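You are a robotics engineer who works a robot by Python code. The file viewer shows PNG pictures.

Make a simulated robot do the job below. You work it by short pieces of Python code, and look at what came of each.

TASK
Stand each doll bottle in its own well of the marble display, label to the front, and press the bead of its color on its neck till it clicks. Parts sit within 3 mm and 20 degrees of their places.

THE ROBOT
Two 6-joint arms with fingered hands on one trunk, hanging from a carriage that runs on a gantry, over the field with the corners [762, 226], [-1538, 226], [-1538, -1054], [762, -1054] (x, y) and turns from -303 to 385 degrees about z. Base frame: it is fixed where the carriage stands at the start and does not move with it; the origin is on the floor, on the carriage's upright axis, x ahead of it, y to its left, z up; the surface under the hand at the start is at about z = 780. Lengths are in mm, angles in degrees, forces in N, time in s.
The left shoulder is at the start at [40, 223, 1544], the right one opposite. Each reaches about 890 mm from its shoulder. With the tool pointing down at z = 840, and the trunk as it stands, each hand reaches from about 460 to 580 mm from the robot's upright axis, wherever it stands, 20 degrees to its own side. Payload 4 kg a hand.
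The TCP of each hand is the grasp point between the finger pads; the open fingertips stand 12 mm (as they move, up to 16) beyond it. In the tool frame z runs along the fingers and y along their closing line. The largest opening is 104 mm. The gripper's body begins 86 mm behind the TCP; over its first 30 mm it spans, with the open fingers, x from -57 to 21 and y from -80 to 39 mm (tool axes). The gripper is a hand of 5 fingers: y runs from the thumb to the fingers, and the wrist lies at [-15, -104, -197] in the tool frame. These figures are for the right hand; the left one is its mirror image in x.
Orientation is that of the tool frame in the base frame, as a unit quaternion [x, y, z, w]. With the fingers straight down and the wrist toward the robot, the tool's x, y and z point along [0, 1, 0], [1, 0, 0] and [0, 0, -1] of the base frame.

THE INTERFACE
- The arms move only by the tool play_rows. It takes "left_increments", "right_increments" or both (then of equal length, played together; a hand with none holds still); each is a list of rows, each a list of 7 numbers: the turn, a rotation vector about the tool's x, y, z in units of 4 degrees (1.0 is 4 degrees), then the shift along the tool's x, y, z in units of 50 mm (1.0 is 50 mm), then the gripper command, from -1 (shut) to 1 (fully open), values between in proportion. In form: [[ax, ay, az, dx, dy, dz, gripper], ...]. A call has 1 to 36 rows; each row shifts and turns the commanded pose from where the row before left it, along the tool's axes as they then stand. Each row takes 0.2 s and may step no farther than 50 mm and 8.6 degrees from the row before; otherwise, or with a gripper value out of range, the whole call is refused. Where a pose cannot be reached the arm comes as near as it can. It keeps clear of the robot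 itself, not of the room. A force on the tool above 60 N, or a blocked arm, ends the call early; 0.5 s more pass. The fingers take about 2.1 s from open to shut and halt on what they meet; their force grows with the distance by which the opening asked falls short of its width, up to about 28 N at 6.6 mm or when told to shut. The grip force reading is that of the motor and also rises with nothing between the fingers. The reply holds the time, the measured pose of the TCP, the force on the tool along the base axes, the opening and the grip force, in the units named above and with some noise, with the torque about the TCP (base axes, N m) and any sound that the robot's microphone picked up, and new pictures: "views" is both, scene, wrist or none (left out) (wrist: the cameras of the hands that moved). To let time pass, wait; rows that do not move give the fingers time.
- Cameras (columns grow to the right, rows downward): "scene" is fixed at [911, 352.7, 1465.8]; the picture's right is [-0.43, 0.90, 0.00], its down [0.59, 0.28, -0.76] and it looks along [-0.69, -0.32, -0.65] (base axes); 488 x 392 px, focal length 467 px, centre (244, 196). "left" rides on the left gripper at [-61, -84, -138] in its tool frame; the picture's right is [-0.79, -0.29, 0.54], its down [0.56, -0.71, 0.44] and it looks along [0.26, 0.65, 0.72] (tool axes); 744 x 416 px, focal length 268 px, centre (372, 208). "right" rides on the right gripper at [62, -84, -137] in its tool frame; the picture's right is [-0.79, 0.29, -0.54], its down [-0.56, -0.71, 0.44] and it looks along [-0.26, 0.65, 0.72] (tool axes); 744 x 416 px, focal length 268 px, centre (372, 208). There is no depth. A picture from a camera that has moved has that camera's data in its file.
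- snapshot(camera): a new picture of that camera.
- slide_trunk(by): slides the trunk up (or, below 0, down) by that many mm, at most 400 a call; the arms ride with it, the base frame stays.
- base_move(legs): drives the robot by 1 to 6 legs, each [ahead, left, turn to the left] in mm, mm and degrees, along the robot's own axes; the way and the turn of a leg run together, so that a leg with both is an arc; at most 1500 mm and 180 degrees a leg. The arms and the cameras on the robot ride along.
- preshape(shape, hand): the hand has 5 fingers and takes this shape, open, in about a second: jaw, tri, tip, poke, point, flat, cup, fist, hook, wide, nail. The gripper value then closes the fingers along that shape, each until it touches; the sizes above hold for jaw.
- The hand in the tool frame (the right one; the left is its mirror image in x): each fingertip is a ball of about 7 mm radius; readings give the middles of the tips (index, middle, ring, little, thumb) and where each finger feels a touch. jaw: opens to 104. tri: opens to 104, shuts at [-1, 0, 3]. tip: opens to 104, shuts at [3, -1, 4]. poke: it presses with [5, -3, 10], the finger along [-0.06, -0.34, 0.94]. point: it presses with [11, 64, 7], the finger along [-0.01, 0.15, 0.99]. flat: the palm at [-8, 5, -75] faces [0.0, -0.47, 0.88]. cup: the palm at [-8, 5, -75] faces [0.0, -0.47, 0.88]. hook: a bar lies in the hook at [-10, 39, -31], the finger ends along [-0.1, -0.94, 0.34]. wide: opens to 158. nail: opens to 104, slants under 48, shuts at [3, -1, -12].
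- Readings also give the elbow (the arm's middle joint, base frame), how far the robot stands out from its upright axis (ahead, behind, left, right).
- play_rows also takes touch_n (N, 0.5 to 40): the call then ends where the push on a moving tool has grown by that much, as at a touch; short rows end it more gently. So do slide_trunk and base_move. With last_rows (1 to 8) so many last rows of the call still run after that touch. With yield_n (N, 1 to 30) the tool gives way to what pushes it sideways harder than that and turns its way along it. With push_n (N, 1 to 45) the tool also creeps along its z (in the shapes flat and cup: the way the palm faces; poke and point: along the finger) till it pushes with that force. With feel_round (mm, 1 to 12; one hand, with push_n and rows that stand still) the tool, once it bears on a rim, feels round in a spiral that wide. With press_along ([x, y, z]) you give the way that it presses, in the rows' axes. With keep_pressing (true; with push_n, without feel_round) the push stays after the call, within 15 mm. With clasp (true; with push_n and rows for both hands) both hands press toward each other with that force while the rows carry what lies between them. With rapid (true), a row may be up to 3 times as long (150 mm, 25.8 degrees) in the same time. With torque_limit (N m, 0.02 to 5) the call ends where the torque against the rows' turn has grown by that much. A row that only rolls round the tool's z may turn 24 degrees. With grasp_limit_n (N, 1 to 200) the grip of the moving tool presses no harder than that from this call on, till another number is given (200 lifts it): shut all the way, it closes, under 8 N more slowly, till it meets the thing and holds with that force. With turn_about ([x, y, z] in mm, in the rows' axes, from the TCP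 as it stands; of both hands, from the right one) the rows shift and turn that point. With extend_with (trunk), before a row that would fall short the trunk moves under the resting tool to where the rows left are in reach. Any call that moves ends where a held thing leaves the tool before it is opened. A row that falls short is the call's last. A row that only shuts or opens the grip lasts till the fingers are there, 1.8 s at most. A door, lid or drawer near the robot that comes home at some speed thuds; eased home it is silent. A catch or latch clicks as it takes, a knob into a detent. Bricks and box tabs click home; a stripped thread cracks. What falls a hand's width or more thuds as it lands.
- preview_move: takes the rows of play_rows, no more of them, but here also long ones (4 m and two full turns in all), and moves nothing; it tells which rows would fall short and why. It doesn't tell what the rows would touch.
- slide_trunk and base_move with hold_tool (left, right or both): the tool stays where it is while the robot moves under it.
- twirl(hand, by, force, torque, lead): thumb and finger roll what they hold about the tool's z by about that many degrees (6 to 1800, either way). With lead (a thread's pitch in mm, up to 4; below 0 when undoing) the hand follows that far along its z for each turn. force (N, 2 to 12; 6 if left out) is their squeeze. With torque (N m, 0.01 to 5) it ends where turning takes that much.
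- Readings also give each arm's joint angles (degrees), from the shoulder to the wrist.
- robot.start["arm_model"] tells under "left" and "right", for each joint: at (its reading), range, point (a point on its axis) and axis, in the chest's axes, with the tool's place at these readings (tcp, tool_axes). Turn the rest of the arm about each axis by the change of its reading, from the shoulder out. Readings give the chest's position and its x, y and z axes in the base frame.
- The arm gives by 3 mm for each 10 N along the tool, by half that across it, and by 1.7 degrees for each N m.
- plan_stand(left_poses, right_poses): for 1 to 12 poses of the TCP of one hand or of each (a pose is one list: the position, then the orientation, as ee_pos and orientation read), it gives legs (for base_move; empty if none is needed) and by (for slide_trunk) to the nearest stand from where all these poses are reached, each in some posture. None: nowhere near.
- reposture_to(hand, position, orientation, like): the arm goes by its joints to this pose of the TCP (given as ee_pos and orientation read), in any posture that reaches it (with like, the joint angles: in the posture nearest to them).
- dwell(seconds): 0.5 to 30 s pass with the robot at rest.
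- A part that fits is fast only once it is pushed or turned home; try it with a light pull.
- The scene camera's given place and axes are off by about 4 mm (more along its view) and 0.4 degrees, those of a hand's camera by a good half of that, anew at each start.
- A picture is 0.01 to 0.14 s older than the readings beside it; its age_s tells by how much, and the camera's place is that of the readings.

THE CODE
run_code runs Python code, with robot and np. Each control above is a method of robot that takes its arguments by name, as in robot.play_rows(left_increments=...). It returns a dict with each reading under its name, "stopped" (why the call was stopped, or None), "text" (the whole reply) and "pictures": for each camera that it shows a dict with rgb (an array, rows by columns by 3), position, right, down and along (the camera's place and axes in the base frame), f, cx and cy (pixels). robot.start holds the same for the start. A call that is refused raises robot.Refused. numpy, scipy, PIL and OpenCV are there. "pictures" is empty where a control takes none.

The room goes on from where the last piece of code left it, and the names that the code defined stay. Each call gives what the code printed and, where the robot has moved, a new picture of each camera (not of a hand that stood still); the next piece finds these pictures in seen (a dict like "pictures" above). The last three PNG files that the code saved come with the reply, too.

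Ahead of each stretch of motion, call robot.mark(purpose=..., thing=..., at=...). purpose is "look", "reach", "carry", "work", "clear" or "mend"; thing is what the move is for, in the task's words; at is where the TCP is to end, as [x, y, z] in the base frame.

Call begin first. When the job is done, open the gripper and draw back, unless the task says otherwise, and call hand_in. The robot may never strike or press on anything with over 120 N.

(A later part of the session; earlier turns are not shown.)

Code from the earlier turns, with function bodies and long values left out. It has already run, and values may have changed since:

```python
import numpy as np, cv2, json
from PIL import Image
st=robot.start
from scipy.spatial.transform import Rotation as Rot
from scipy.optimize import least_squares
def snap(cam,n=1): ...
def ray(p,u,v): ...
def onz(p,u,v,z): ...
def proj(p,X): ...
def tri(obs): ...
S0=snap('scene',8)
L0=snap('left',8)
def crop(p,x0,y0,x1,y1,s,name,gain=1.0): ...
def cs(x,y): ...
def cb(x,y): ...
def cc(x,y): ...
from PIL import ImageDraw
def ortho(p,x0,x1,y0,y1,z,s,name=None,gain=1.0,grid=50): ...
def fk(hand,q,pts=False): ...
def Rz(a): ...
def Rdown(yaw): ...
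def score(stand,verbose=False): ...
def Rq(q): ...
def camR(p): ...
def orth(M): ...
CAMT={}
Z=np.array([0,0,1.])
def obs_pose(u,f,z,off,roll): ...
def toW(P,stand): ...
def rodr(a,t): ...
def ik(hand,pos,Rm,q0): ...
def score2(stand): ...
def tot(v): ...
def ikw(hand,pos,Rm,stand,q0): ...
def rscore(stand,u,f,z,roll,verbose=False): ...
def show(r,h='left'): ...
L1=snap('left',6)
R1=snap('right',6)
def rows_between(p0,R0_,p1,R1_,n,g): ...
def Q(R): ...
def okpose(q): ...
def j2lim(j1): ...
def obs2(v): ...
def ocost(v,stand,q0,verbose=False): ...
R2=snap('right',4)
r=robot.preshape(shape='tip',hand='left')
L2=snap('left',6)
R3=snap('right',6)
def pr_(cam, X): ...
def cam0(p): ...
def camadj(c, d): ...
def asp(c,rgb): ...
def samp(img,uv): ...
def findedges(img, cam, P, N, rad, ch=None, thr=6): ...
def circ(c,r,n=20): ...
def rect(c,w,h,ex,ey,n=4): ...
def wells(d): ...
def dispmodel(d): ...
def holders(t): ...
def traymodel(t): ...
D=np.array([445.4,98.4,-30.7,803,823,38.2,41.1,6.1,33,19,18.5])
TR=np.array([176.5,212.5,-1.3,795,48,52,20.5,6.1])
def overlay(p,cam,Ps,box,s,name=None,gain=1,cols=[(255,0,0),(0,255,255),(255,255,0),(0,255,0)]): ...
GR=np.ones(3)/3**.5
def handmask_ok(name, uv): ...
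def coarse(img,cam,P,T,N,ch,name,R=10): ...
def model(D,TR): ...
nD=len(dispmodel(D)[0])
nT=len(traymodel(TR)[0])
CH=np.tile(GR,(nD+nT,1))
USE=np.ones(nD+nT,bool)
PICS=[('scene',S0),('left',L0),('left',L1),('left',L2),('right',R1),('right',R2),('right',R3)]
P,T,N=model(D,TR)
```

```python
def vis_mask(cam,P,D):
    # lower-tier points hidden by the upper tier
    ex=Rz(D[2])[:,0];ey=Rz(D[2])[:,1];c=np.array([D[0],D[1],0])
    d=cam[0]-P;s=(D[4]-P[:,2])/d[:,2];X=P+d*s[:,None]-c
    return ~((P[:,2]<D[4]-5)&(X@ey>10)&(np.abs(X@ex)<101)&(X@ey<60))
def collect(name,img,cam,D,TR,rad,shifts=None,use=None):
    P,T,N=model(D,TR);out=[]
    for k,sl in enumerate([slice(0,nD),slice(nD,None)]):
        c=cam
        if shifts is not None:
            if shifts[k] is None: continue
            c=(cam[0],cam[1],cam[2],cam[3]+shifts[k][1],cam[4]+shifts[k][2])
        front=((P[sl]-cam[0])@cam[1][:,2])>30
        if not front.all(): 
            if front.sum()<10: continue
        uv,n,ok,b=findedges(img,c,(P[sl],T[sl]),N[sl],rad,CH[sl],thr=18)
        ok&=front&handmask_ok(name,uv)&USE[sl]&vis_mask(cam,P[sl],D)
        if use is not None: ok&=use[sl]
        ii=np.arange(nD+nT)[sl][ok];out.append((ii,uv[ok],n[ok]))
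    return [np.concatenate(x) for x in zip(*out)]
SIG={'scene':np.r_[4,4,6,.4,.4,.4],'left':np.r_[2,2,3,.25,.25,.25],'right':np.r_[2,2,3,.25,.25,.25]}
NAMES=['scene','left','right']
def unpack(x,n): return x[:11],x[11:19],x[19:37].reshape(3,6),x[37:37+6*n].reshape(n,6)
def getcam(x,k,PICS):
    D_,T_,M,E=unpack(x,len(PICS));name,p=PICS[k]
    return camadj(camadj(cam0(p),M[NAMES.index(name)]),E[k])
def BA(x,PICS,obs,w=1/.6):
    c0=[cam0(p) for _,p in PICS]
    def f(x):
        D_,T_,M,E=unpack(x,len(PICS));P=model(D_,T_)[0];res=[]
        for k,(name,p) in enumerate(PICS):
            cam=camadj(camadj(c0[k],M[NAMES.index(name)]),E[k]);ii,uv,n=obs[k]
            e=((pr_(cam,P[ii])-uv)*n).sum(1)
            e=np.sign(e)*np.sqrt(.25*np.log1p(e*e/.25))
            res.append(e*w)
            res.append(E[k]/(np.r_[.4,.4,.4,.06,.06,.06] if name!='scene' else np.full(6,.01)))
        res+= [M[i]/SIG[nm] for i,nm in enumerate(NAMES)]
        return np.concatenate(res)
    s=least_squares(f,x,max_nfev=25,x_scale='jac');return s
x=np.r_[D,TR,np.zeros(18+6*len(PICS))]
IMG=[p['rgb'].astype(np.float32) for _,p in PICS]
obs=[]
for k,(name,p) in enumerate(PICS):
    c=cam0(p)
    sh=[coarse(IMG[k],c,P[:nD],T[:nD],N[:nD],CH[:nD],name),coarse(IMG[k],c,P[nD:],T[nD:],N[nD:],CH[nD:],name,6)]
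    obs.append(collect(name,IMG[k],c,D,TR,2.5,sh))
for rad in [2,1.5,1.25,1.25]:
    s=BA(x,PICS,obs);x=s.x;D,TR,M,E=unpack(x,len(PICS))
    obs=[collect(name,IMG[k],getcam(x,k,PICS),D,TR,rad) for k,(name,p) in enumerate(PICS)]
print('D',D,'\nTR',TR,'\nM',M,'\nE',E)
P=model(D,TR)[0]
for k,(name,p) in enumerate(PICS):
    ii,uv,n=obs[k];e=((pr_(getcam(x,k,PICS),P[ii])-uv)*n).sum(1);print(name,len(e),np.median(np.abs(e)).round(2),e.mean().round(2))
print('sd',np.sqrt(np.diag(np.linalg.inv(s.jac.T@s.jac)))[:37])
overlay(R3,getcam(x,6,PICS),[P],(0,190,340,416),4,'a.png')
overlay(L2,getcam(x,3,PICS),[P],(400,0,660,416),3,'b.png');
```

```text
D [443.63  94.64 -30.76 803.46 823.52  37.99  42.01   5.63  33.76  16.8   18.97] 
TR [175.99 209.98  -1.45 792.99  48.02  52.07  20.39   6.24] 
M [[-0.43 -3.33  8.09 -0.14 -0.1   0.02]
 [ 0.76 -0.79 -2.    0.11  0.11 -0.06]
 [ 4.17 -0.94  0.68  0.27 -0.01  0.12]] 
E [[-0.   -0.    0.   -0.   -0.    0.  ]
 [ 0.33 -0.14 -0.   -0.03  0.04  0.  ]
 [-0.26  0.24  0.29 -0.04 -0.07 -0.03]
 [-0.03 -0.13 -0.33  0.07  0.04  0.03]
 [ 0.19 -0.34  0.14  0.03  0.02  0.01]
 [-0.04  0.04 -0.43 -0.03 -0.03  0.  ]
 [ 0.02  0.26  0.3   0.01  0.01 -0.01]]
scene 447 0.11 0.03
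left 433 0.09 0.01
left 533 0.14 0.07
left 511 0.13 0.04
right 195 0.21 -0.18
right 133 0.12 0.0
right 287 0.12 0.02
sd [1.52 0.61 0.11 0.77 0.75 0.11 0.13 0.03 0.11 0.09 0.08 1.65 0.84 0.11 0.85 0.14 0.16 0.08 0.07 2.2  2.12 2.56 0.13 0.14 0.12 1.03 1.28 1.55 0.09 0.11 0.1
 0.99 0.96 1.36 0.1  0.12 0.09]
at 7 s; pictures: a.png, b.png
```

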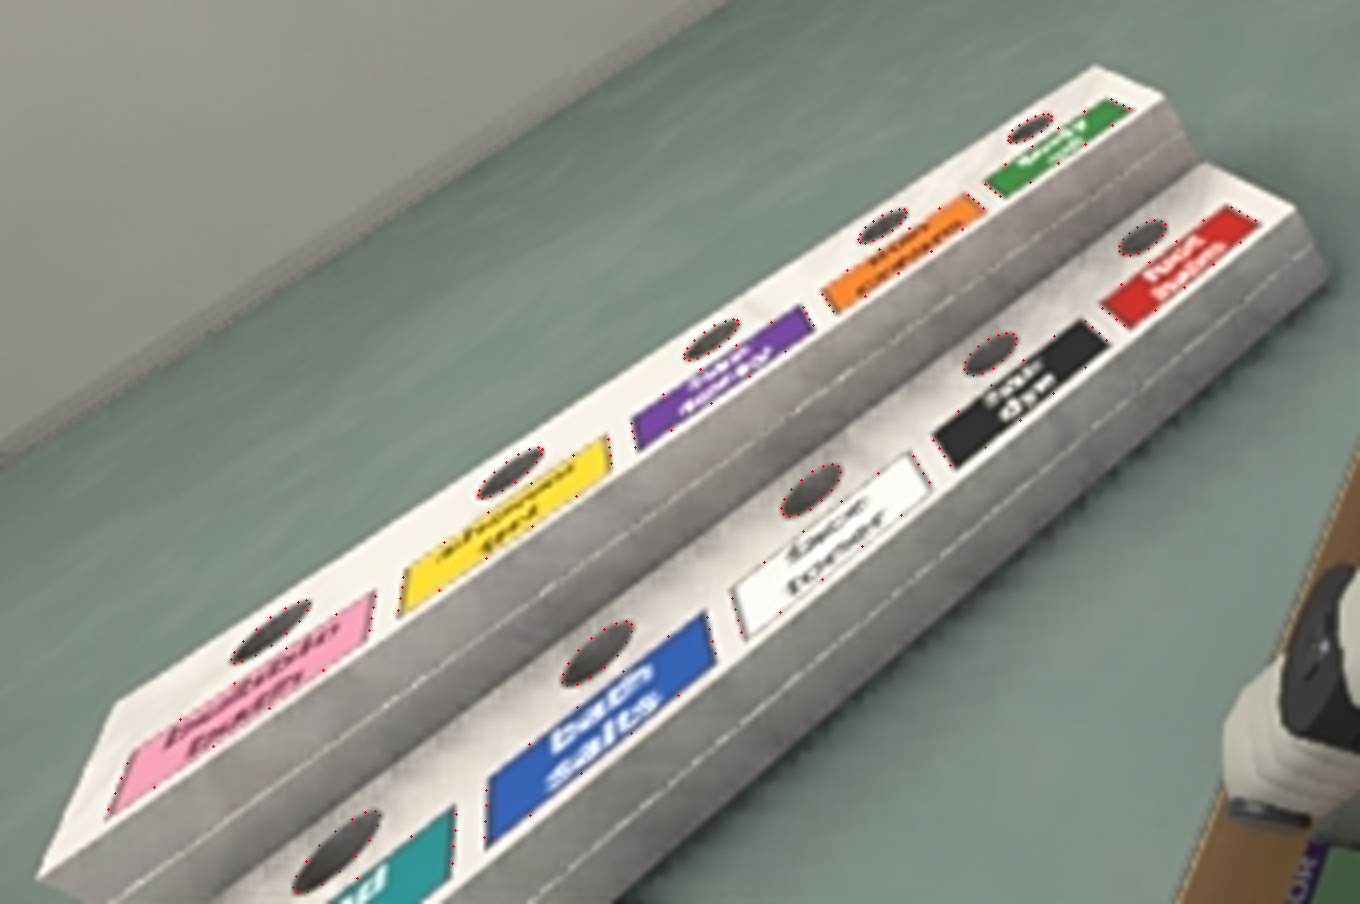

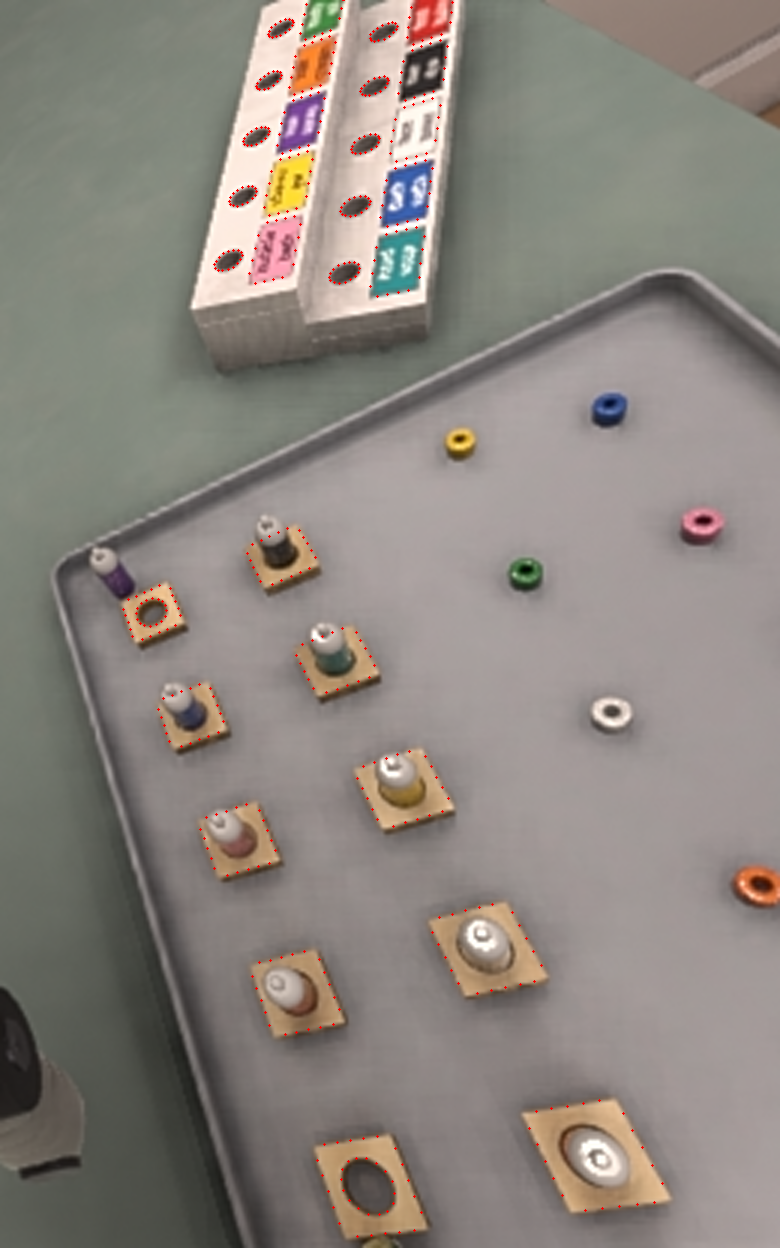

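```python
CAMS=[getcam(x,k,PICS) for k in range(len(PICS))]
CP=[asp(c,p['rgb']) for c,(_,p) in zip(CAMS,PICS)]
HS=holders(TR);WL=wells(D);print(HS,WL)
def sideview(p,c,w,z0,z1,s,gain=1,marks=True):
    # picture resampled on a vertical plane through c facing the camera
    d=p['position']-c;d[2]=0;d/=np.linalg.norm(d);e=np.cross(Z,d)
    a=np.arange(-w,w,1/s);zz=np.arange(z1,z0,-1/s)
    X=np.array([c[0],c[1],0])+a[None,:,None]*e+zz[:,None,None]*Z
    im=samp(np.array(p['rgb'],np.float32)*gain,proj(p,X));im=Image.fromarray(np.clip(im,0,255).astype(np.uint8));dr=ImageDraw.Draw(im)
    if marks:
        for z in range(int(np.ceil(z0/5)*5),int(z1),5):
            dr.line([(0,(z1-z)*s),(8,(z1-z)*s)],fill=(255,0,0));dr.text((10,(z1-z)*s-5),str(z),fill=(255,255,0))
        for aa in (-5,0,5): dr.line([((aa+w)*s,0),((aa+w)*s,10)],fill=(255,0,0));dr.line([((aa+w)*s,im.size[1]-10),((aa+w)*s,im.size[1])],fill=(255,0,0))
    return np.array(im)
t2=lambda X,Y:(410+(X+.5)/5-.5,160+(Y+.5)/5-.5)
ts=lambda X,Y:(295+(X+.5)/10-.5,165+(Y+.5)/10-.5)
for n,a,b,c_ in [('black',(393,68),(565,368),(238,708)),('teal',(487,248),(790,579),(321,555)),('blue',(233,347),(501,698),(572,637)),('pink',(312,562),(740,966),(645,487)),('yellow',(602,466),(1085,848),(396,415)),('purple',(113,121),(214,426),(506,888))]:
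    print(n,tri([(CP[3],*t2(*a)),(CP[1],*cc(*b)),(CP[0],*ts(*c_))]))
Image.fromarray(np.hstack([sideview(CP[0],HS[i],12,780,830,12,1.5) for i in (4,3,2,7)]+[sideview(CP[0],np.array([292.,267,0]),12,780,830,12,1.5)])).save('a.png')
ortho(CP[3],65,145,195,280,815,12,'b.png',grid=10)
Image.fromarray(np.hstack([sideview(CP[3],HS[i],12,775,835,12,1.2) for i in (4,3,8)]+[sideview(CP[3],np.array([292.,267,0]),12,775,835,12,1.2)])).save('c.png')
```

```text
[[ 79.97 212.41 792.99]
 [127.98 211.2  792.99]
 [175.99 209.98 792.99]
 [224.   208.76 792.99]
 [272.   207.55 792.99]
 [ 81.29 264.47 792.99]
 [129.3  263.25 792.99]
 [177.31 262.04 792.99]
 [225.32 260.82 792.99]
 [273.32 259.6  792.99]] [[378.35 133.49 803.46]
 [410.99 114.07 803.46]
 [443.63  94.64 803.46]
 [476.27  75.21 803.46]
 [508.92  55.78 803.46]
 [399.84 169.6  823.52]
 [432.48 150.17 823.52]
 [465.12 130.74 823.52]
 [497.76 111.31 823.52]
 [530.4   91.89 823.52]]
black (array([271.33, 207.81, 819.35]), [array([-0.4,  0.1]), array([ 0.7, -0. ]), array([-0. ,  0.1])])
teal (array([223.67, 209.22, 819.31]), [array([-0.6, -0. ]), array([1.1, 0.2]), array([-0. ,  0.2])])
blue (array([225.1 , 260.79, 819.4 ]), [array([-0.6,  0.2]), array([ 0.9, -0.2]), array([0. , 0.1])])
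pink (array([177.42, 262.05, 820.14]), [array([-0.8,  0.2]), array([0.6, 0.1]), array([-0.3,  0.1])])
yellow (array([176.43, 210.21, 819.26]), [array([-0.3,  0.3]), array([ 0.1, -0.3]), array([-0.1, -0. ])])
purple (array([293.25, 267.16, 818.21]), [array([-0.2,  0.4]), array([ 0.2, -0.4]), array([0., 0.])])
at 7 s; pictures: a.png, b.png, c.png
```

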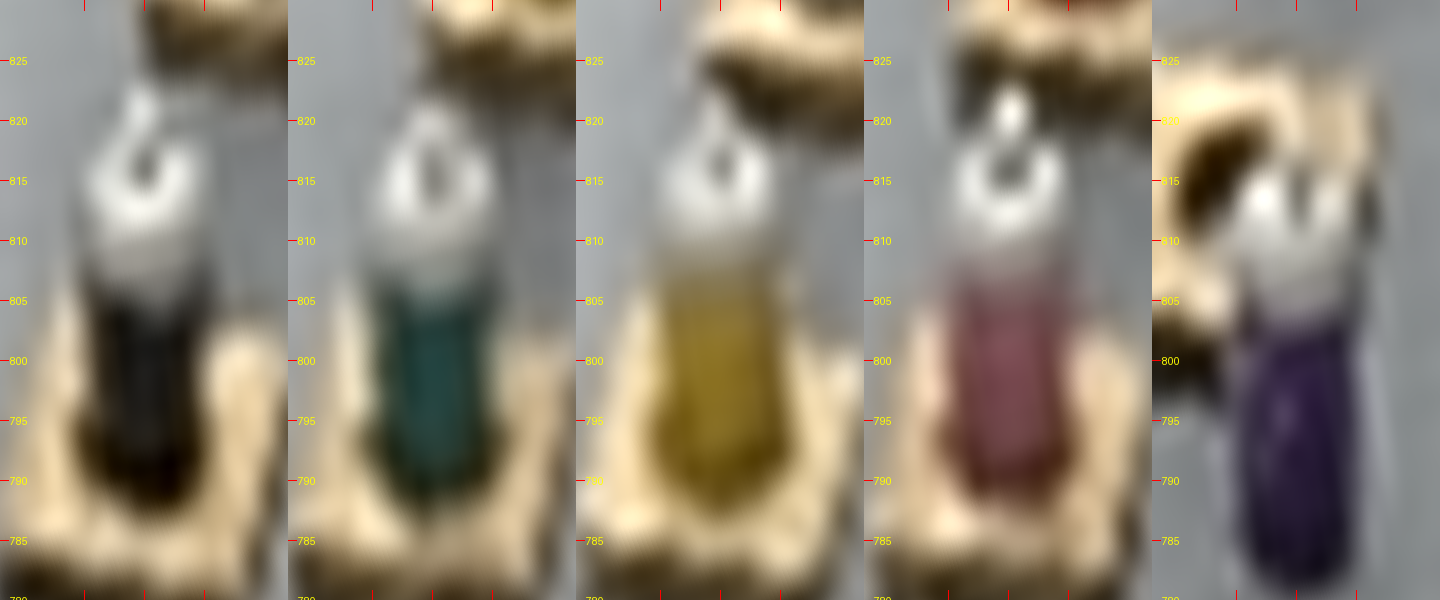

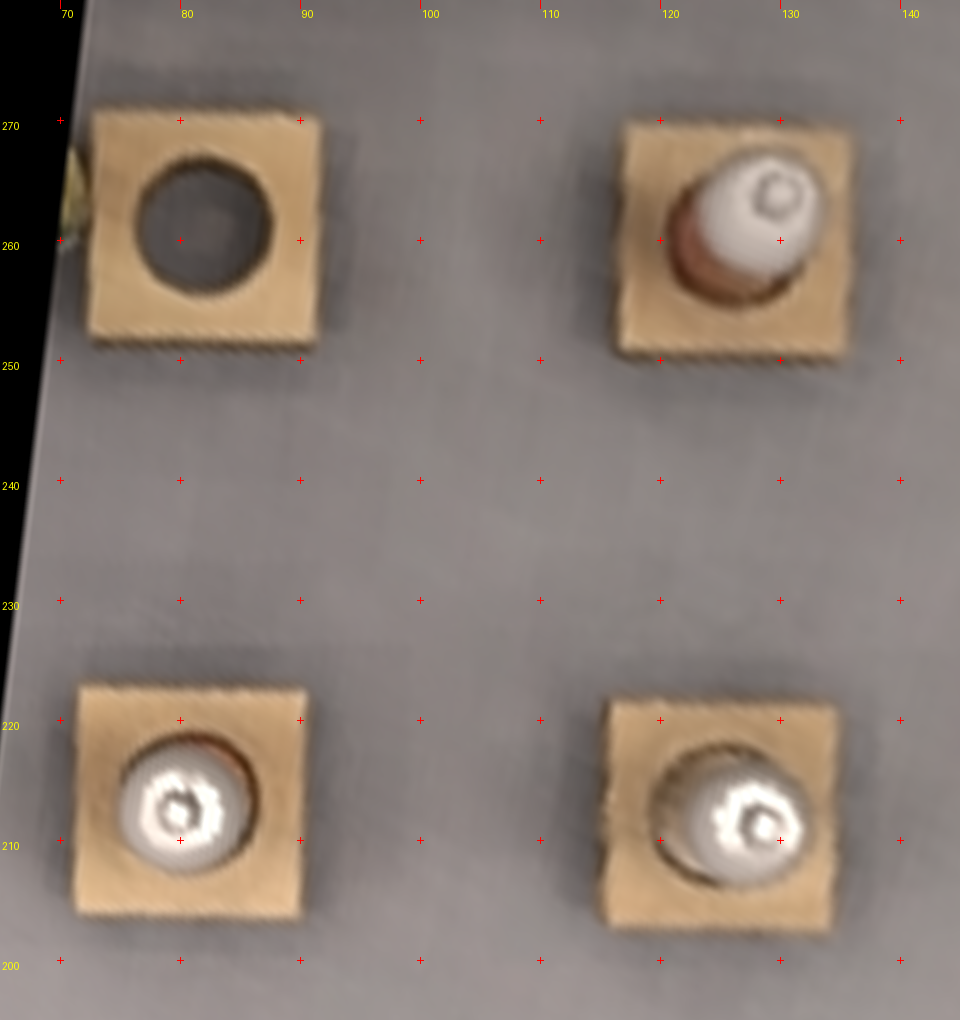

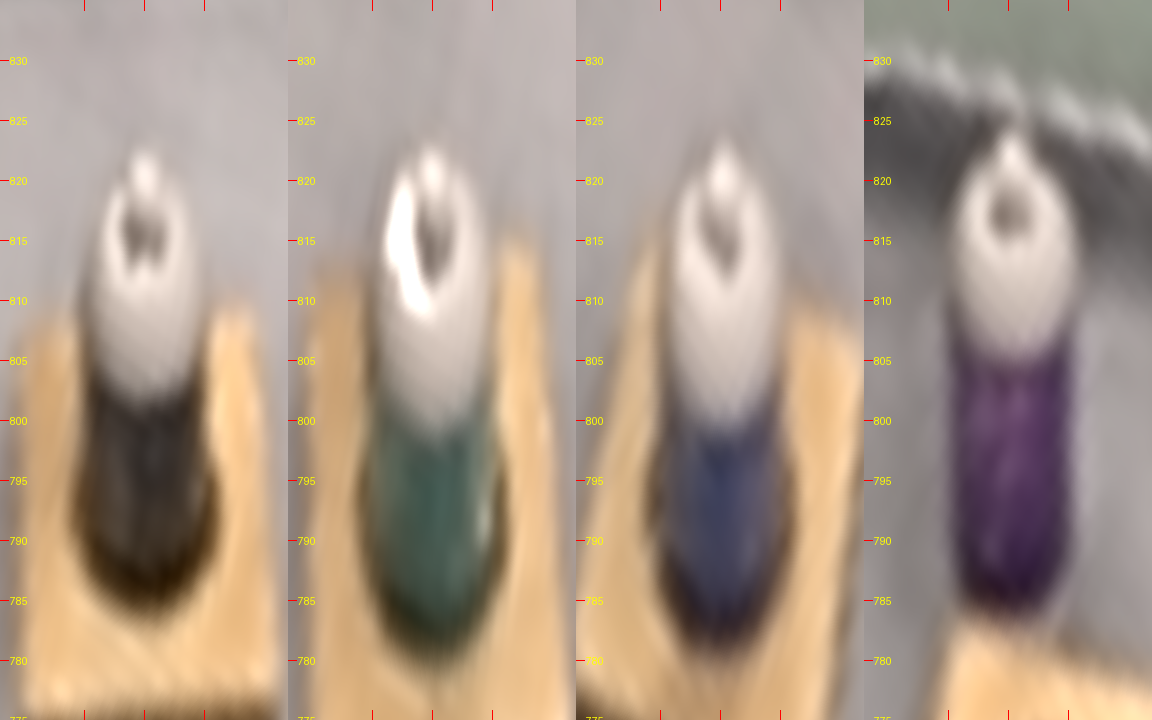

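```python
PAIRS=[]
def addpair(r,p):
    Rt=Rq(r['left_orientation']);PAIRS.append((Rt.T@(p['position']-np.array(r['left_ee_pos'])),Rt.T@orth(camR(p))))
addpair(st,L0);addpair(r,L2)
CT=np.array([-61,-84,-137.5]);CR=CAMT['left'][1].copy()
def toolpose(p):
    R=orth(camR(p))@CR.T
    return p['position']-R@CT,R
def gval(w): return float(np.clip(w/52-1,-1,1))
def mkrows(p0,R0_,poses,gs):
    rows=[];p=p0;R=R0_
    for (p1,R1_),g in zip(poses,gs):
        rv=np.degrees(Rot.from_matrix(R.T@R1_).as_rotvec())
        rows.append([float(v) for v in [*(rv/4),*(R.T@(p1-p)/50),g]]);p,R=p1,R1_
    return rows
from scipy.interpolate import CubicSpline, PchipInterpolator
def path(p0,R0_,way,R1_,vmax=36,n=None,rspan=(0,1),amax=7):
    # smooth path through way points, eased at both ends; turn spread over rspan of the way
    W=np.vstack([p0]+list(way));d=np.r_[0,np.cumsum(np.linalg.norm(np.diff(W,axis=0),axis=1)+1e-6)]
    sp=PchipInterpolator(d/d[-1],W)
    tt=np.linspace(0,1,400);PP=sp(tt);al=np.r_[0,np.cumsum(np.linalg.norm(np.diff(PP,axis=0),axis=1)+1e-9)]
    rv=Rot.from_matrix(R0_.T@R1_).as_rotvec();ang=np.degrees(np.linalg.norm(rv))
    if n is None: n=int(max(np.ceil(al[-1]*1.5/vmax),np.ceil(ang*1.5/amax/(rspan[1]-rspan[0])),1))
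    out=[]
    for i in range(1,n+1):
        s=i/n;s=s*s*(3-2*s)
        pos=sp(np.interp(s*al[-1],al,tt));sr=np.clip((s-rspan[0])/(rspan[1]-rspan[0]),0,1)
        out.append((pos,R0_@Rot.from_rotvec(rv*sr).as_matrix()))
    return out
LOG=[]
class C: pass
cur=C();cur.g=1.0;cur.p,cur.R=toolpose(L2);print(cur.p)
def play(poses,gs=None,**kw):
    if gs is None: gs=cur.g
    if np.isscalar(gs): gs=[gs]*len(poses)
    rows=mkrows(cur.p,cur.R,poses,gs)
    r=robot.play_rows(left_increments=rows,**kw)
    cur.g=gs[-1];cur.r=r;cur.aim=poses[-1]
    cur.pic=snap('left',4);addpair(r,cur.pic);cur.p,cur.R=toolpose(cur.pic)
    LOG.append((r,cur.pic))
    yaw=np.degrees(np.arctan2(cur.R[1,1],cur.R[0,1]))
    print('t',r['clock'],'stop:',r['stopped'],'| pos',cur.p,'err',cur.p-poses[-1][0],'yaw %.1f'%yaw,'zax',np.degrees(cur.R[:2,2]),'F',r['left_contact_force'],'w',r['left_grip_width'],'g',r['left_grasp_force'],'tips',r['left_fingertips'][0],r['left_fingertips'][4])
    known=('clock','left_','right_','trunk','robot x','stands','chest')
    ex=[l for l in r['text'].split('\n') if not l.startswith(known) or 'touch' in l or 'mean' in l]
    if ex: print('   ',ex)
    return r
PIN=np.array([-3.3,-.5,4])
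Rg=Rdown(9)
tgt=np.array([224,209,845.])-Rg@PIN
ps=path(cur.p,cur.R,[tgt],Rg,n=8)
robot.mark(purpose='reach',thing='teal doll bottle',at=tgt.tolist())
r=play(ps,list(np.linspace(.3,gval(26),4))+[gval(26)]*4)
crop(cur.pic,300,120,620,416,4,'a.png');
```

```text
[162.71 299.04 937.79]
t 9.3 stop: None | pos [223.49 211.74 849.55] err [-0.49 -0.6   0.55] yaw 8.8 zax [-0.22  0.11] F [0.2, 0.5, 0.1] w 27.5 g 0.0 tips [-6.6, 18.1, 3.9] [-0.2, -20.4, 2.6]
    ["left joints allow a turn about the tool's z of: [130.0, -60.0]"]
at 9 s; pictures: scene, left, a.png
```

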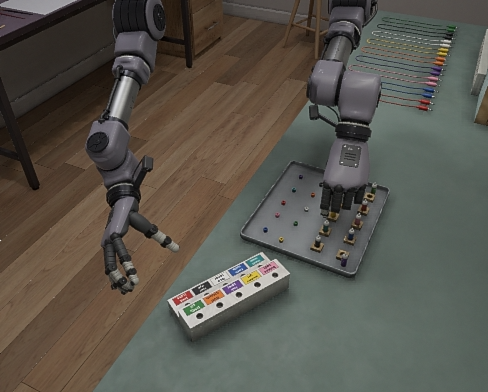

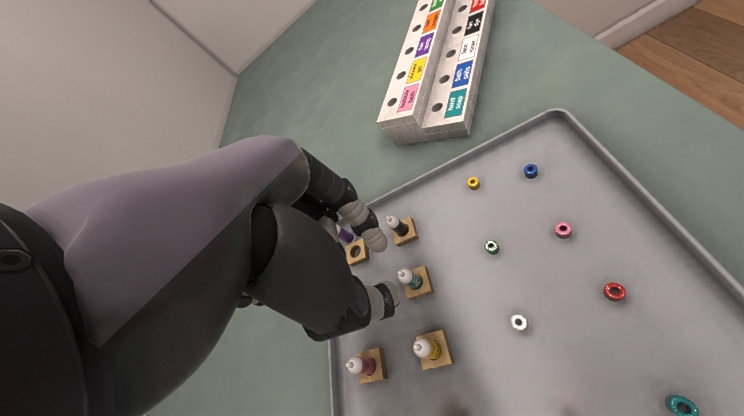

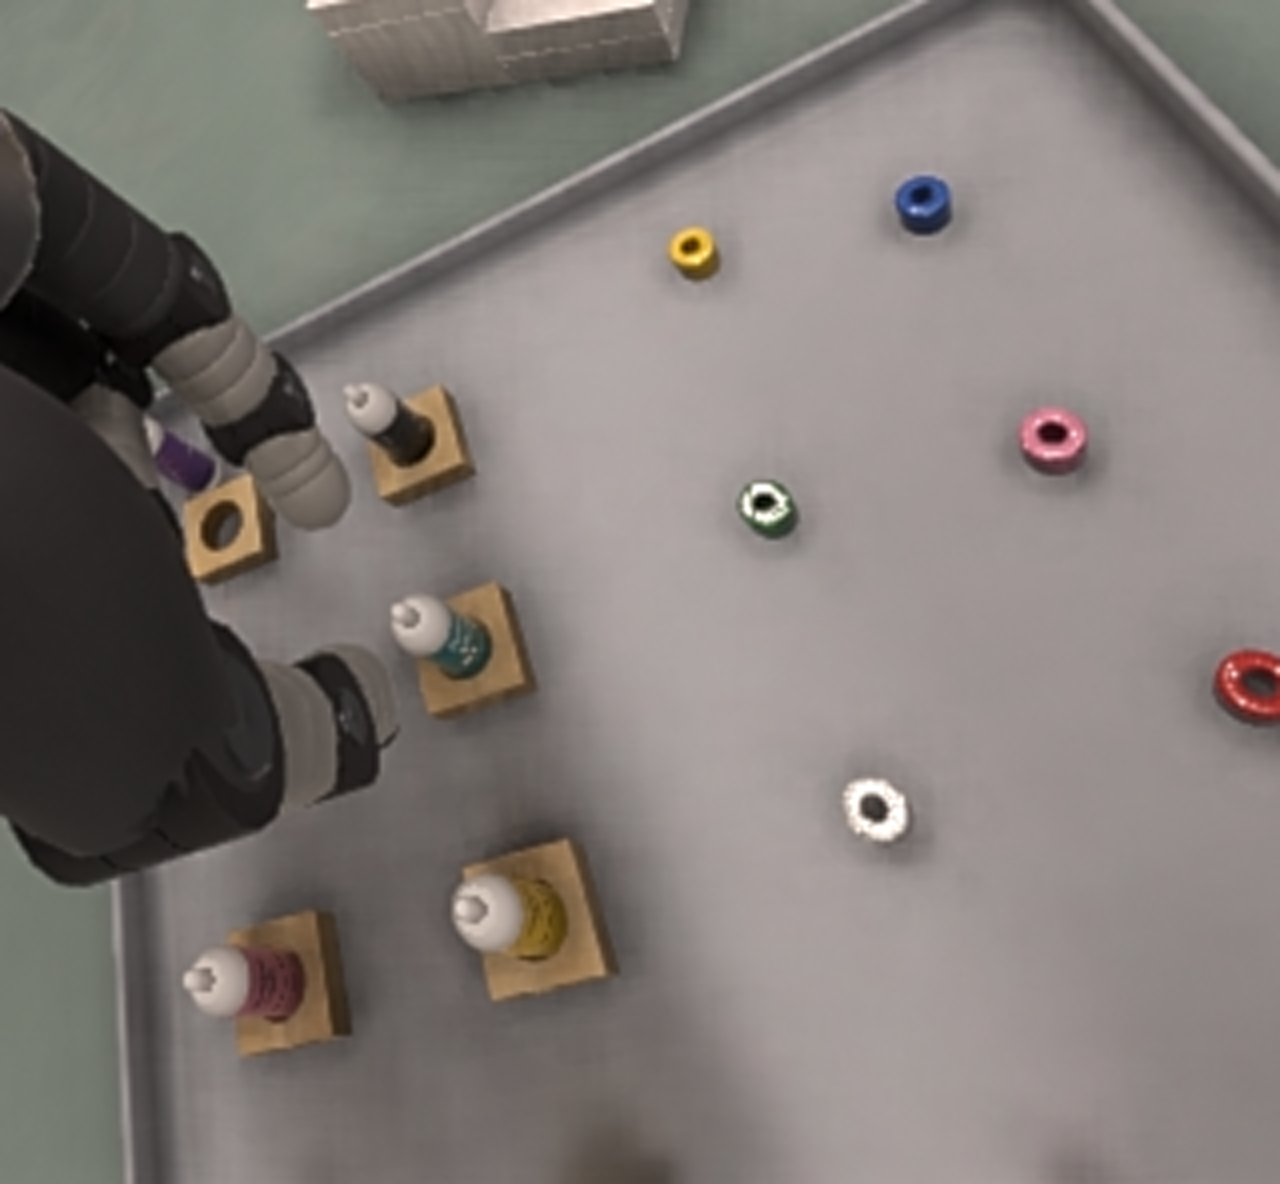

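```python
def handmask_ok(name,uv):
    if name=='scene': return np.ones(len(uv),bool)
    u=uv[:,0] if name=='right' else 743-uv[:,0]
    v=uv[:,1]
    if name=='left': return (v<130)|(u<338)|((v>345)&(u<410))|((v<200)&(u<370))
    return (v<130)|((u<345)&(v<300))|(u<300)
def locate(name,p,prior=(.5,.08),use=None,verbose=True,start=None):
    img=p['rgb'].astype(np.float32);c0=camadj(cam0(p),M[NAMES.index(name)]) if start is None else start;P=model(D,TR)[0];d=np.zeros(6)
    sig=np.repeat(prior,3)
    for rad in [2.5,1.5,1.25]:
        ii,uv,n=collect(name,img,camadj(c0,d),D,TR,rad,use=use)
        def f(d):
            e=((pr_(camadj(c0,d),P[ii])-uv)*n).sum(1)
            return np.r_[np.sign(e)*np.sqrt(.16*np.log1p(e*e/.16))/.5,d/sig]
        d=least_squares(f,d).x
    cam=camadj(c0,d);e=((pr_(cam,P[ii])-uv)*n).sum(1)
    # shift of the scene at the fingertips, in base axes
    tip=c0[0]+c0[1]@np.array([0,38,170.]);sh=cam[0]+cam[1]@np.array([0,38,170.])-tip
    if verbose: print('locate',name,len(e),'med',np.median(np.abs(e)).round(2),'d',d,'tipshift',sh)
    p['cam']=cam;p['shift']=sh
    return cam
L3=cur.pic;c3=locate('left',L3)
RB=5.2
def unwrap(p,cam,c,z0=790,z1=812,s=10,gain=1.3,axis=Z,a0=-200,a1=20,ref=None):
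    an=np.radians(np.arange(a0,a1,np.degrees(1/s/RB)));zz=np.arange(z1,z0,-1/s)
    Nn=np.stack([np.cos(an),np.sin(an),0*an],1)
    X=np.array([c[0],c[1],c[2]])+RB*Nn[None]+((zz-c[2])[:,None]*axis)[:,None]
    im=samp(p['rgb'].astype(np.float32)*gain,pr_(cam,X))
    v=cam[0]-c;v[2]=0;vis=Nn@v>0;im[:,~vis]*=.2
    im=Image.fromarray(np.clip(im,0,255).astype(np.uint8));dr=ImageDraw.Draw(im)
    for a in range(-180,a1,30):
        u=np.radians(a-a0)*RB*s;dr.line([(u,0),(u,8)],fill=(255,0,0));dr.text((u-8,9),str(a),fill=(255,255,0))
    return np.array(im)
Image.fromarray(np.hstack([unwrap(L3,c3,HS[i],s=16,gain=1.8) for i in (4,3,2,7)])).save('a.png')
Image.fromarray(np.hstack([sideview(asp(c3,L3['rgb']),HS[i],12,775,835,12,1.5) for i in (4,3,2,7)])).save('b.png')
```

```text
locate left 336 med 0.15 d [-0.23  0.89 -0.05 -0.01 -0.04 -0.03] tipshift [-0.72  0.66 -0.19]
at 9 s; pictures: a.png, b.png
```

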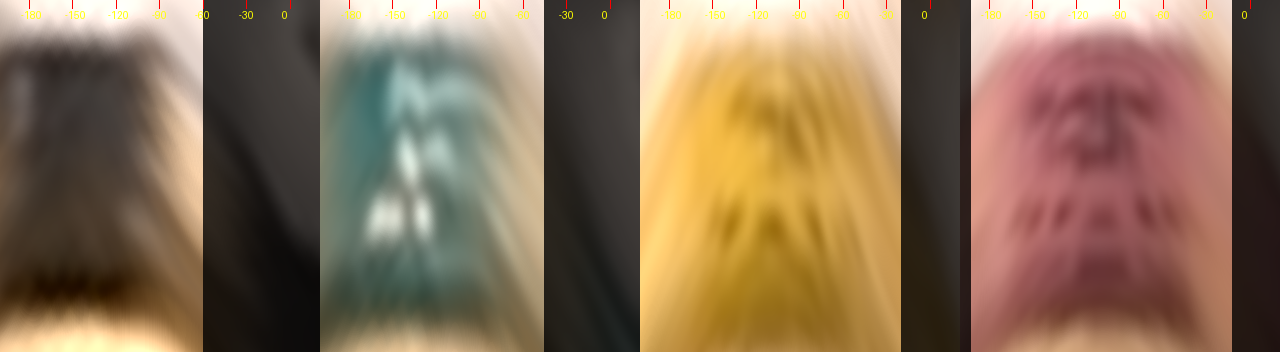

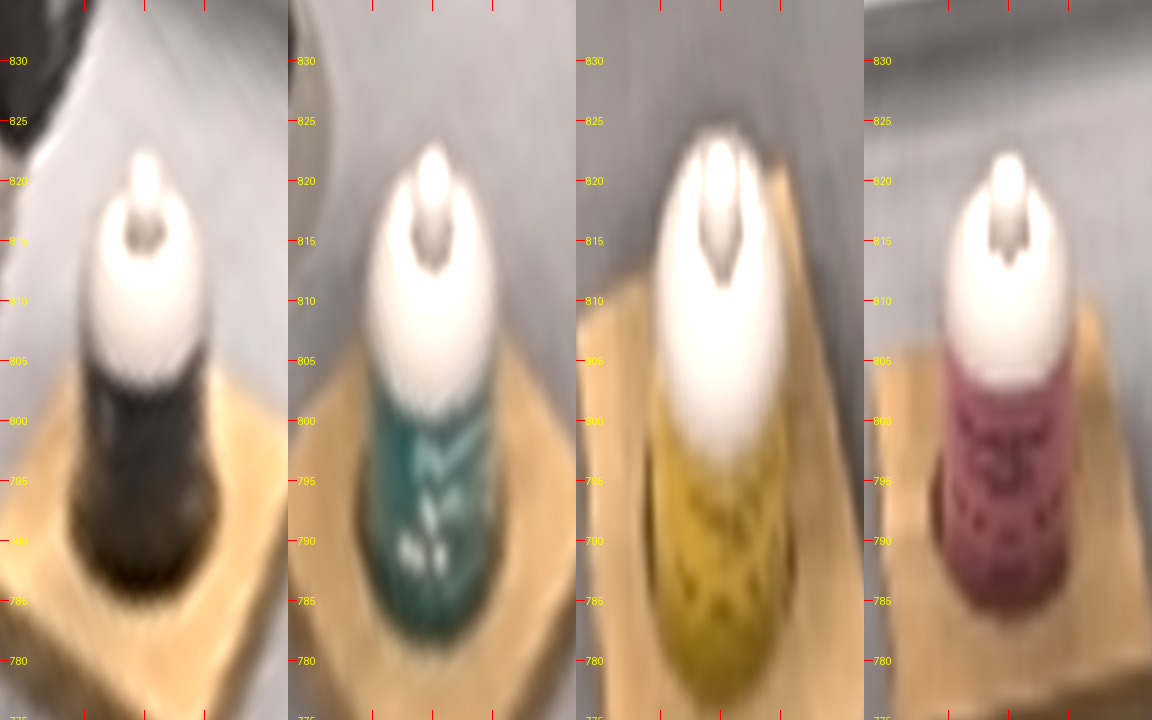

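```python
S3=snap('scene',6)
PICS.append(('left',L3));IMG.append(L3['rgb'].astype(np.float32));x=np.r_[x,np.zeros(6)]
for rad in [1.5,1.25]:
    obs=[collect(name,IMG[k],getcam(x,k,PICS),D,TR,rad) for k,(name,p) in enumerate(PICS)]
    s=BA(x,PICS,obs);x=s.x;D,TR,M,E=unpack(x,len(PICS))
print('D',D,'\nTR',TR,'\nM',M,'\nE',E)
HS=holders(TR);WL=wells(D)
c3=locate('left',L3);cS=getcam(x,0,PICS)
print([a for a,b in PAIRS])
def ballring(cam,c,r,n=40):
    d=c-cam[0];d/=np.linalg.norm(d);e1=np.cross(d,Z);e1/=np.linalg.norm(e1);e2=np.cross(d,e1)
    a=np.arange(n)*2*np.pi/n;return c+r*(np.cos(a)[:,None]*e1+np.sin(a)[:,None]*e2)
tips=[cur.p+L3['shift']+cur.R@np.array(r['left_fingertips'][i]) for i in (0,4)]
overlay(L3,c3,[ballring(c3,t,7) for t in tips],(335,200,435,330),9,'a.png',1.3)
print(pr_(cS,tips[0]))
overlay(S3,cS,[ballring(cS,t,7) for t in tips],(310,185,360,245),16,'b.png',1.6);
```

```text
D [444.05  94.55 -30.74 803.26 823.36  38.04  42.06   5.62  33.81  16.82  18.98] 
TR [176.09 209.95  -1.44 792.73  48.05  52.1   20.43   6.24] 
M [[-0.48 -3.48  7.1  -0.16 -0.12  0.  ]
 [ 0.74 -0.29 -1.97  0.14  0.09 -0.1 ]
 [ 4.59 -1.26  0.82  0.27 -0.02  0.1 ]] 
E [[-0.   -0.    0.   -0.   -0.    0.  ]
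 [ 0.3  -0.23 -0.05 -0.02  0.04 -0.01]
 [-0.22  0.13  0.27 -0.03 -0.06 -0.03]
 [ 0.07 -0.37 -0.27  0.07  0.05  0.04]
 [ 0.21 -0.36  0.17  0.03  0.02  0.01]
 [-0.08  0.02 -0.44 -0.03 -0.03  0.  ]
 [ 0.06  0.29  0.28  0.01  0.01 -0.01]
 [-0.12  0.46  0.02 -0.02 -0.02 -0.01]]
locate left 336 med 0.14 d [-0.1   0.52  0.03 -0.01 -0.03 -0.01] tipshift [-0.38  0.39 -0.16]
[array([ -60.4,  -83.6, -136. ]), array([ -62.17,  -85.26, -136.9 ]), array([ -61.63,  -83.46, -138.58])]
[324.91 216.1 ]
at 9 s; pictures: a.png, b.png
```

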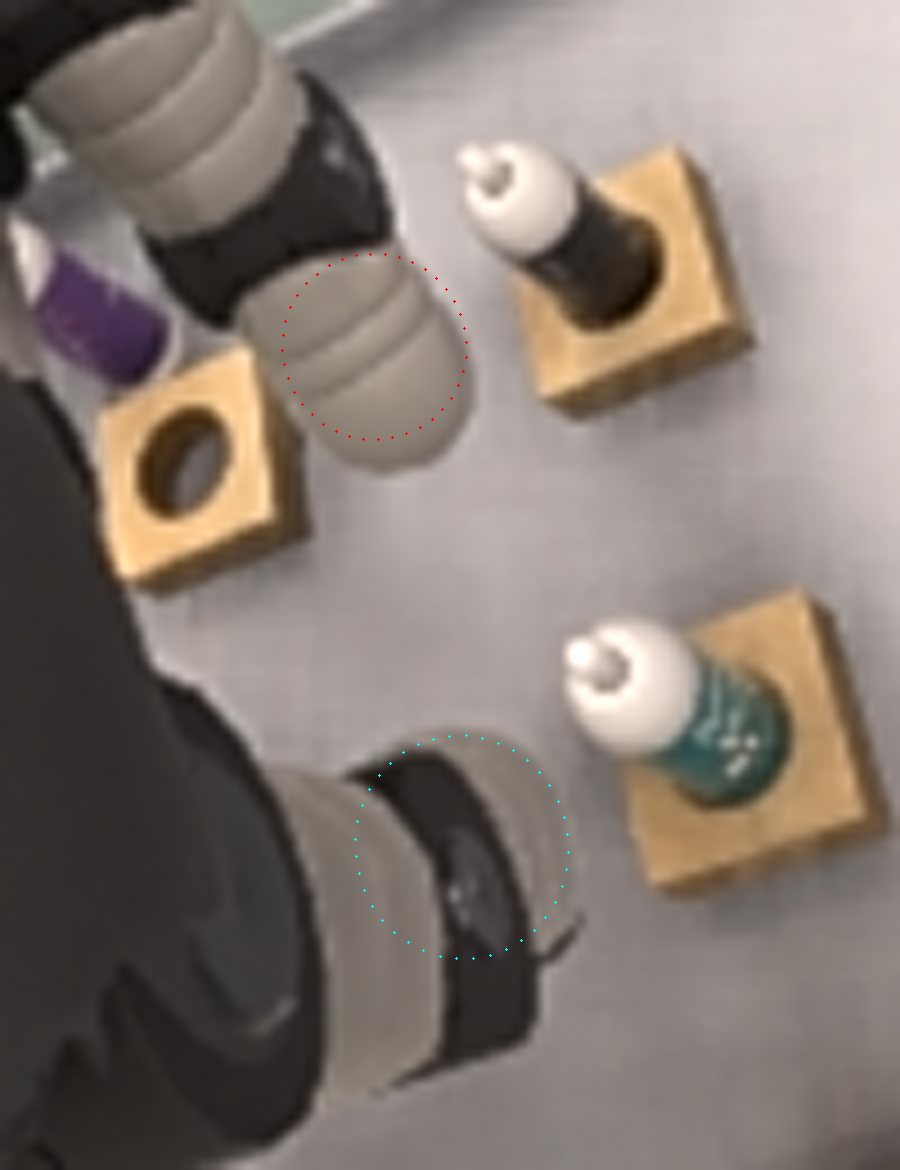

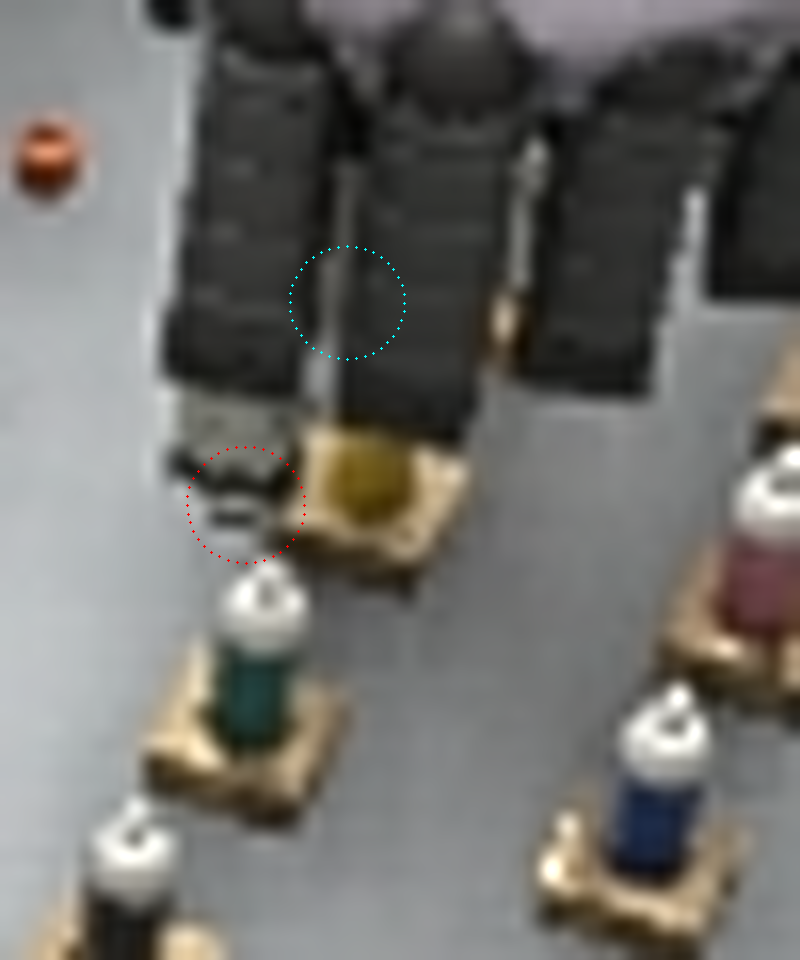

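```python
def relocate(**kw):
    cam=locate('left',cur.pic,**kw);c0=camadj(cam0(cur.pic),M[1])
    dR=cam[1]@c0[1].T
    p,R=toolpose(cur.pic);cur.p=cam[0]+dR@(p-c0[0]);cur.R=dR@R;cur.cam=cam
    return cam
relocate()
PIN=np.array([-3.6,-.8,3.3])
Rg=Rdown(-10);B=np.array([*HS[3][:2],807.5]);tgt=B-Rg@PIN
ps=path(cur.p,cur.R,[tgt+[0,0,20],tgt],Rg,n=6,rspan=(0,.6))
robot.mark(purpose='reach',thing='teal doll bottle',at=tgt.tolist())
r=play(ps,gval(22));relocate();print('true err',cur.p-tgt)
tips=[cur.p+cur.R@np.array(r['left_fingertips'][i]) for i in (0,4)];print(tips,B)
overlay(cur.pic,cur.cam,[ballring(cur.cam,t,7) for t in tips],(335,200,435,330),9,'a.png',1.3);
```

```text
locate left 336 med 0.14 d [-0.1   0.52  0.03 -0.01 -0.03 -0.01] tipshift [-0.38  0.39 -0.16]
t 10.9 stop: None | pos [228.1  212.34 811.42] err [2.56 0.19 0.62] yaw -9.9 zax [ 0.33 -0.03] F [0.2, 0.0, 0.0] w 22.0 g 0.1 tips [-6.7, 17.5, 4.7] [-0.8, -18.7, 2.8]
    ["left joints allow a turn about the tool's z of: [130.0, -190.0]"]
locate left 335 med 0.17 d [ 0.5  -0.26 -0.23  0.05  0.02  0.03] tipshift [-0.13 -0.69  0.02]
true err [ 2.43 -0.5   0.64]
[array([244.08, 202.03, 806.84]), array([209.43, 214.09, 808.53])] [224.13 208.75 807.5 ]
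at 11 s; pictures: scene, left, a.png
```

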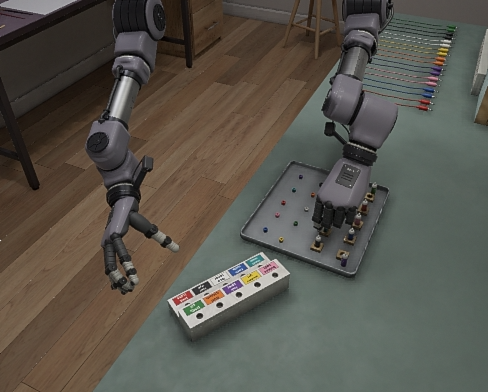

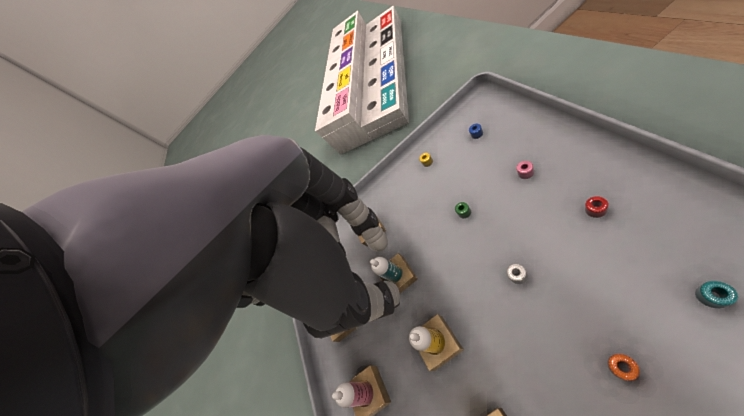

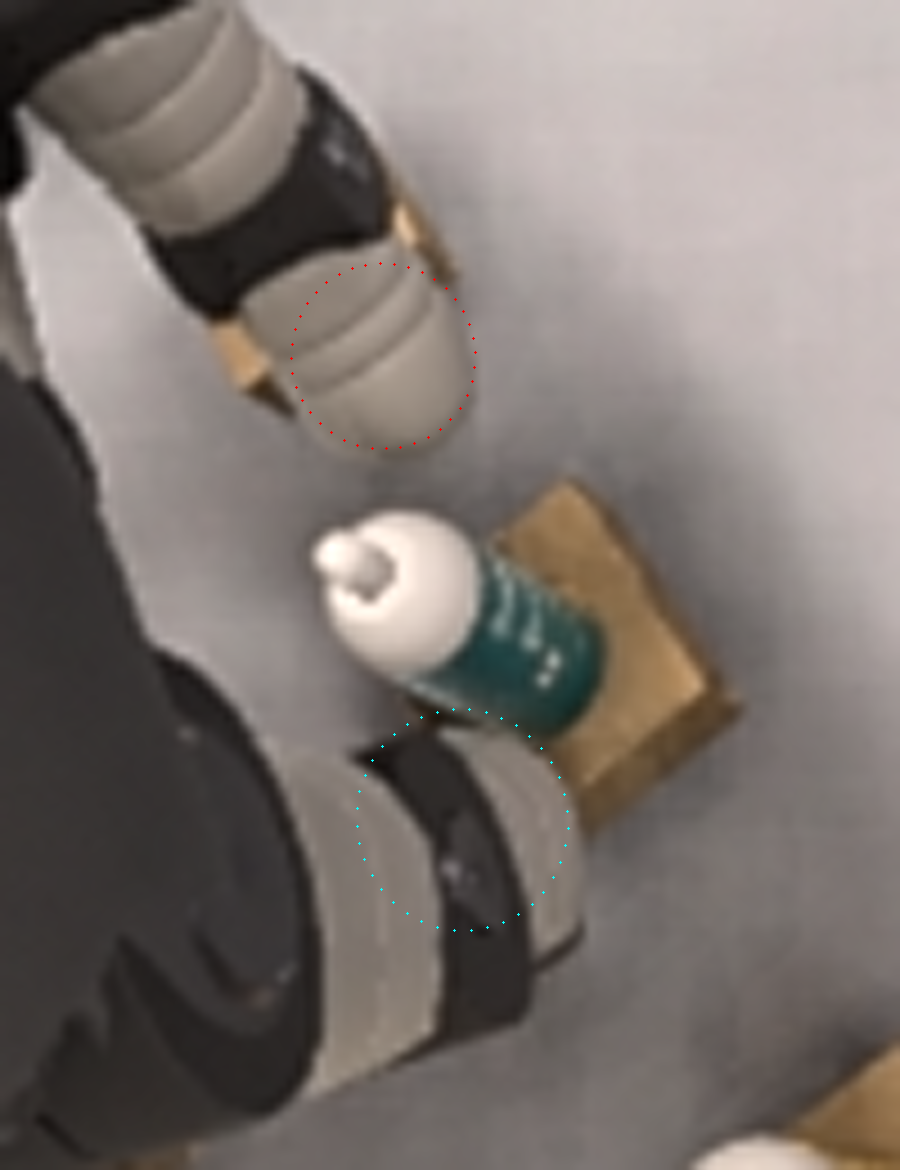

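```python
L4=cur.pic
a=L3['rgb'].mean(2);b=L4['rgb'].mean(2)
im=np.stack([a,b,b],-1)
crop(im,230,120,430,350,6,'a.png',1.6)
for q in L4['all']: print(q['position'],q['age_s'],np.abs(q['rgb'].astype(float)-L4['rgb']).mean())
print(seen['left']['position'],r['pictures'].keys())
print(r['left_joint angles'],r['left_ee_pos'],r['chest position'])
for rr_,p in LOG:
    q=rr_['left_joint angles'];ax=np.array(rr_['chest axes']).T
    pf,Rf=fk('left',q);print('fk',ax@pf+rr_['chest position'],np.degrees((ax@Rf)[:2,2]),'cam',toolpose(p)[0],'read',rr_['left_ee_pos'],rr_['chest position'])
```

```text
[134.1 166.7 948.4] 0.122 2.732330869175627
[134.1 166.7 948.4] 0.122 6.871498698993658
[134.1 166.7 948.4] 0.122 5.814937771401985
[134.1 166.7 948.4] 0.122 1.6974815618968844
[134.1 166.7 948.4] dict_keys([])
[-22.0, 11.3, 0.0, 102.4, 25.5, -45.1, -24.5] [227.0, 212.3, 811.6] [-52.5, -134.3, 1429.7]
fk [223.26 212.68 848.78] [-0.19  0.09] cam [223.49 211.74 849.55] read [222.9, 212.1, 848.4] [-52.5, -134.3, 1429.6]
fk [227.02 212.64 811.07] [ 0.33 -0.14] cam [228.1  212.34 811.42] read [227.0, 212.3, 811.6] [-52.5, -134.3, 1429.7]
at 11 s; pictures: a.png
```

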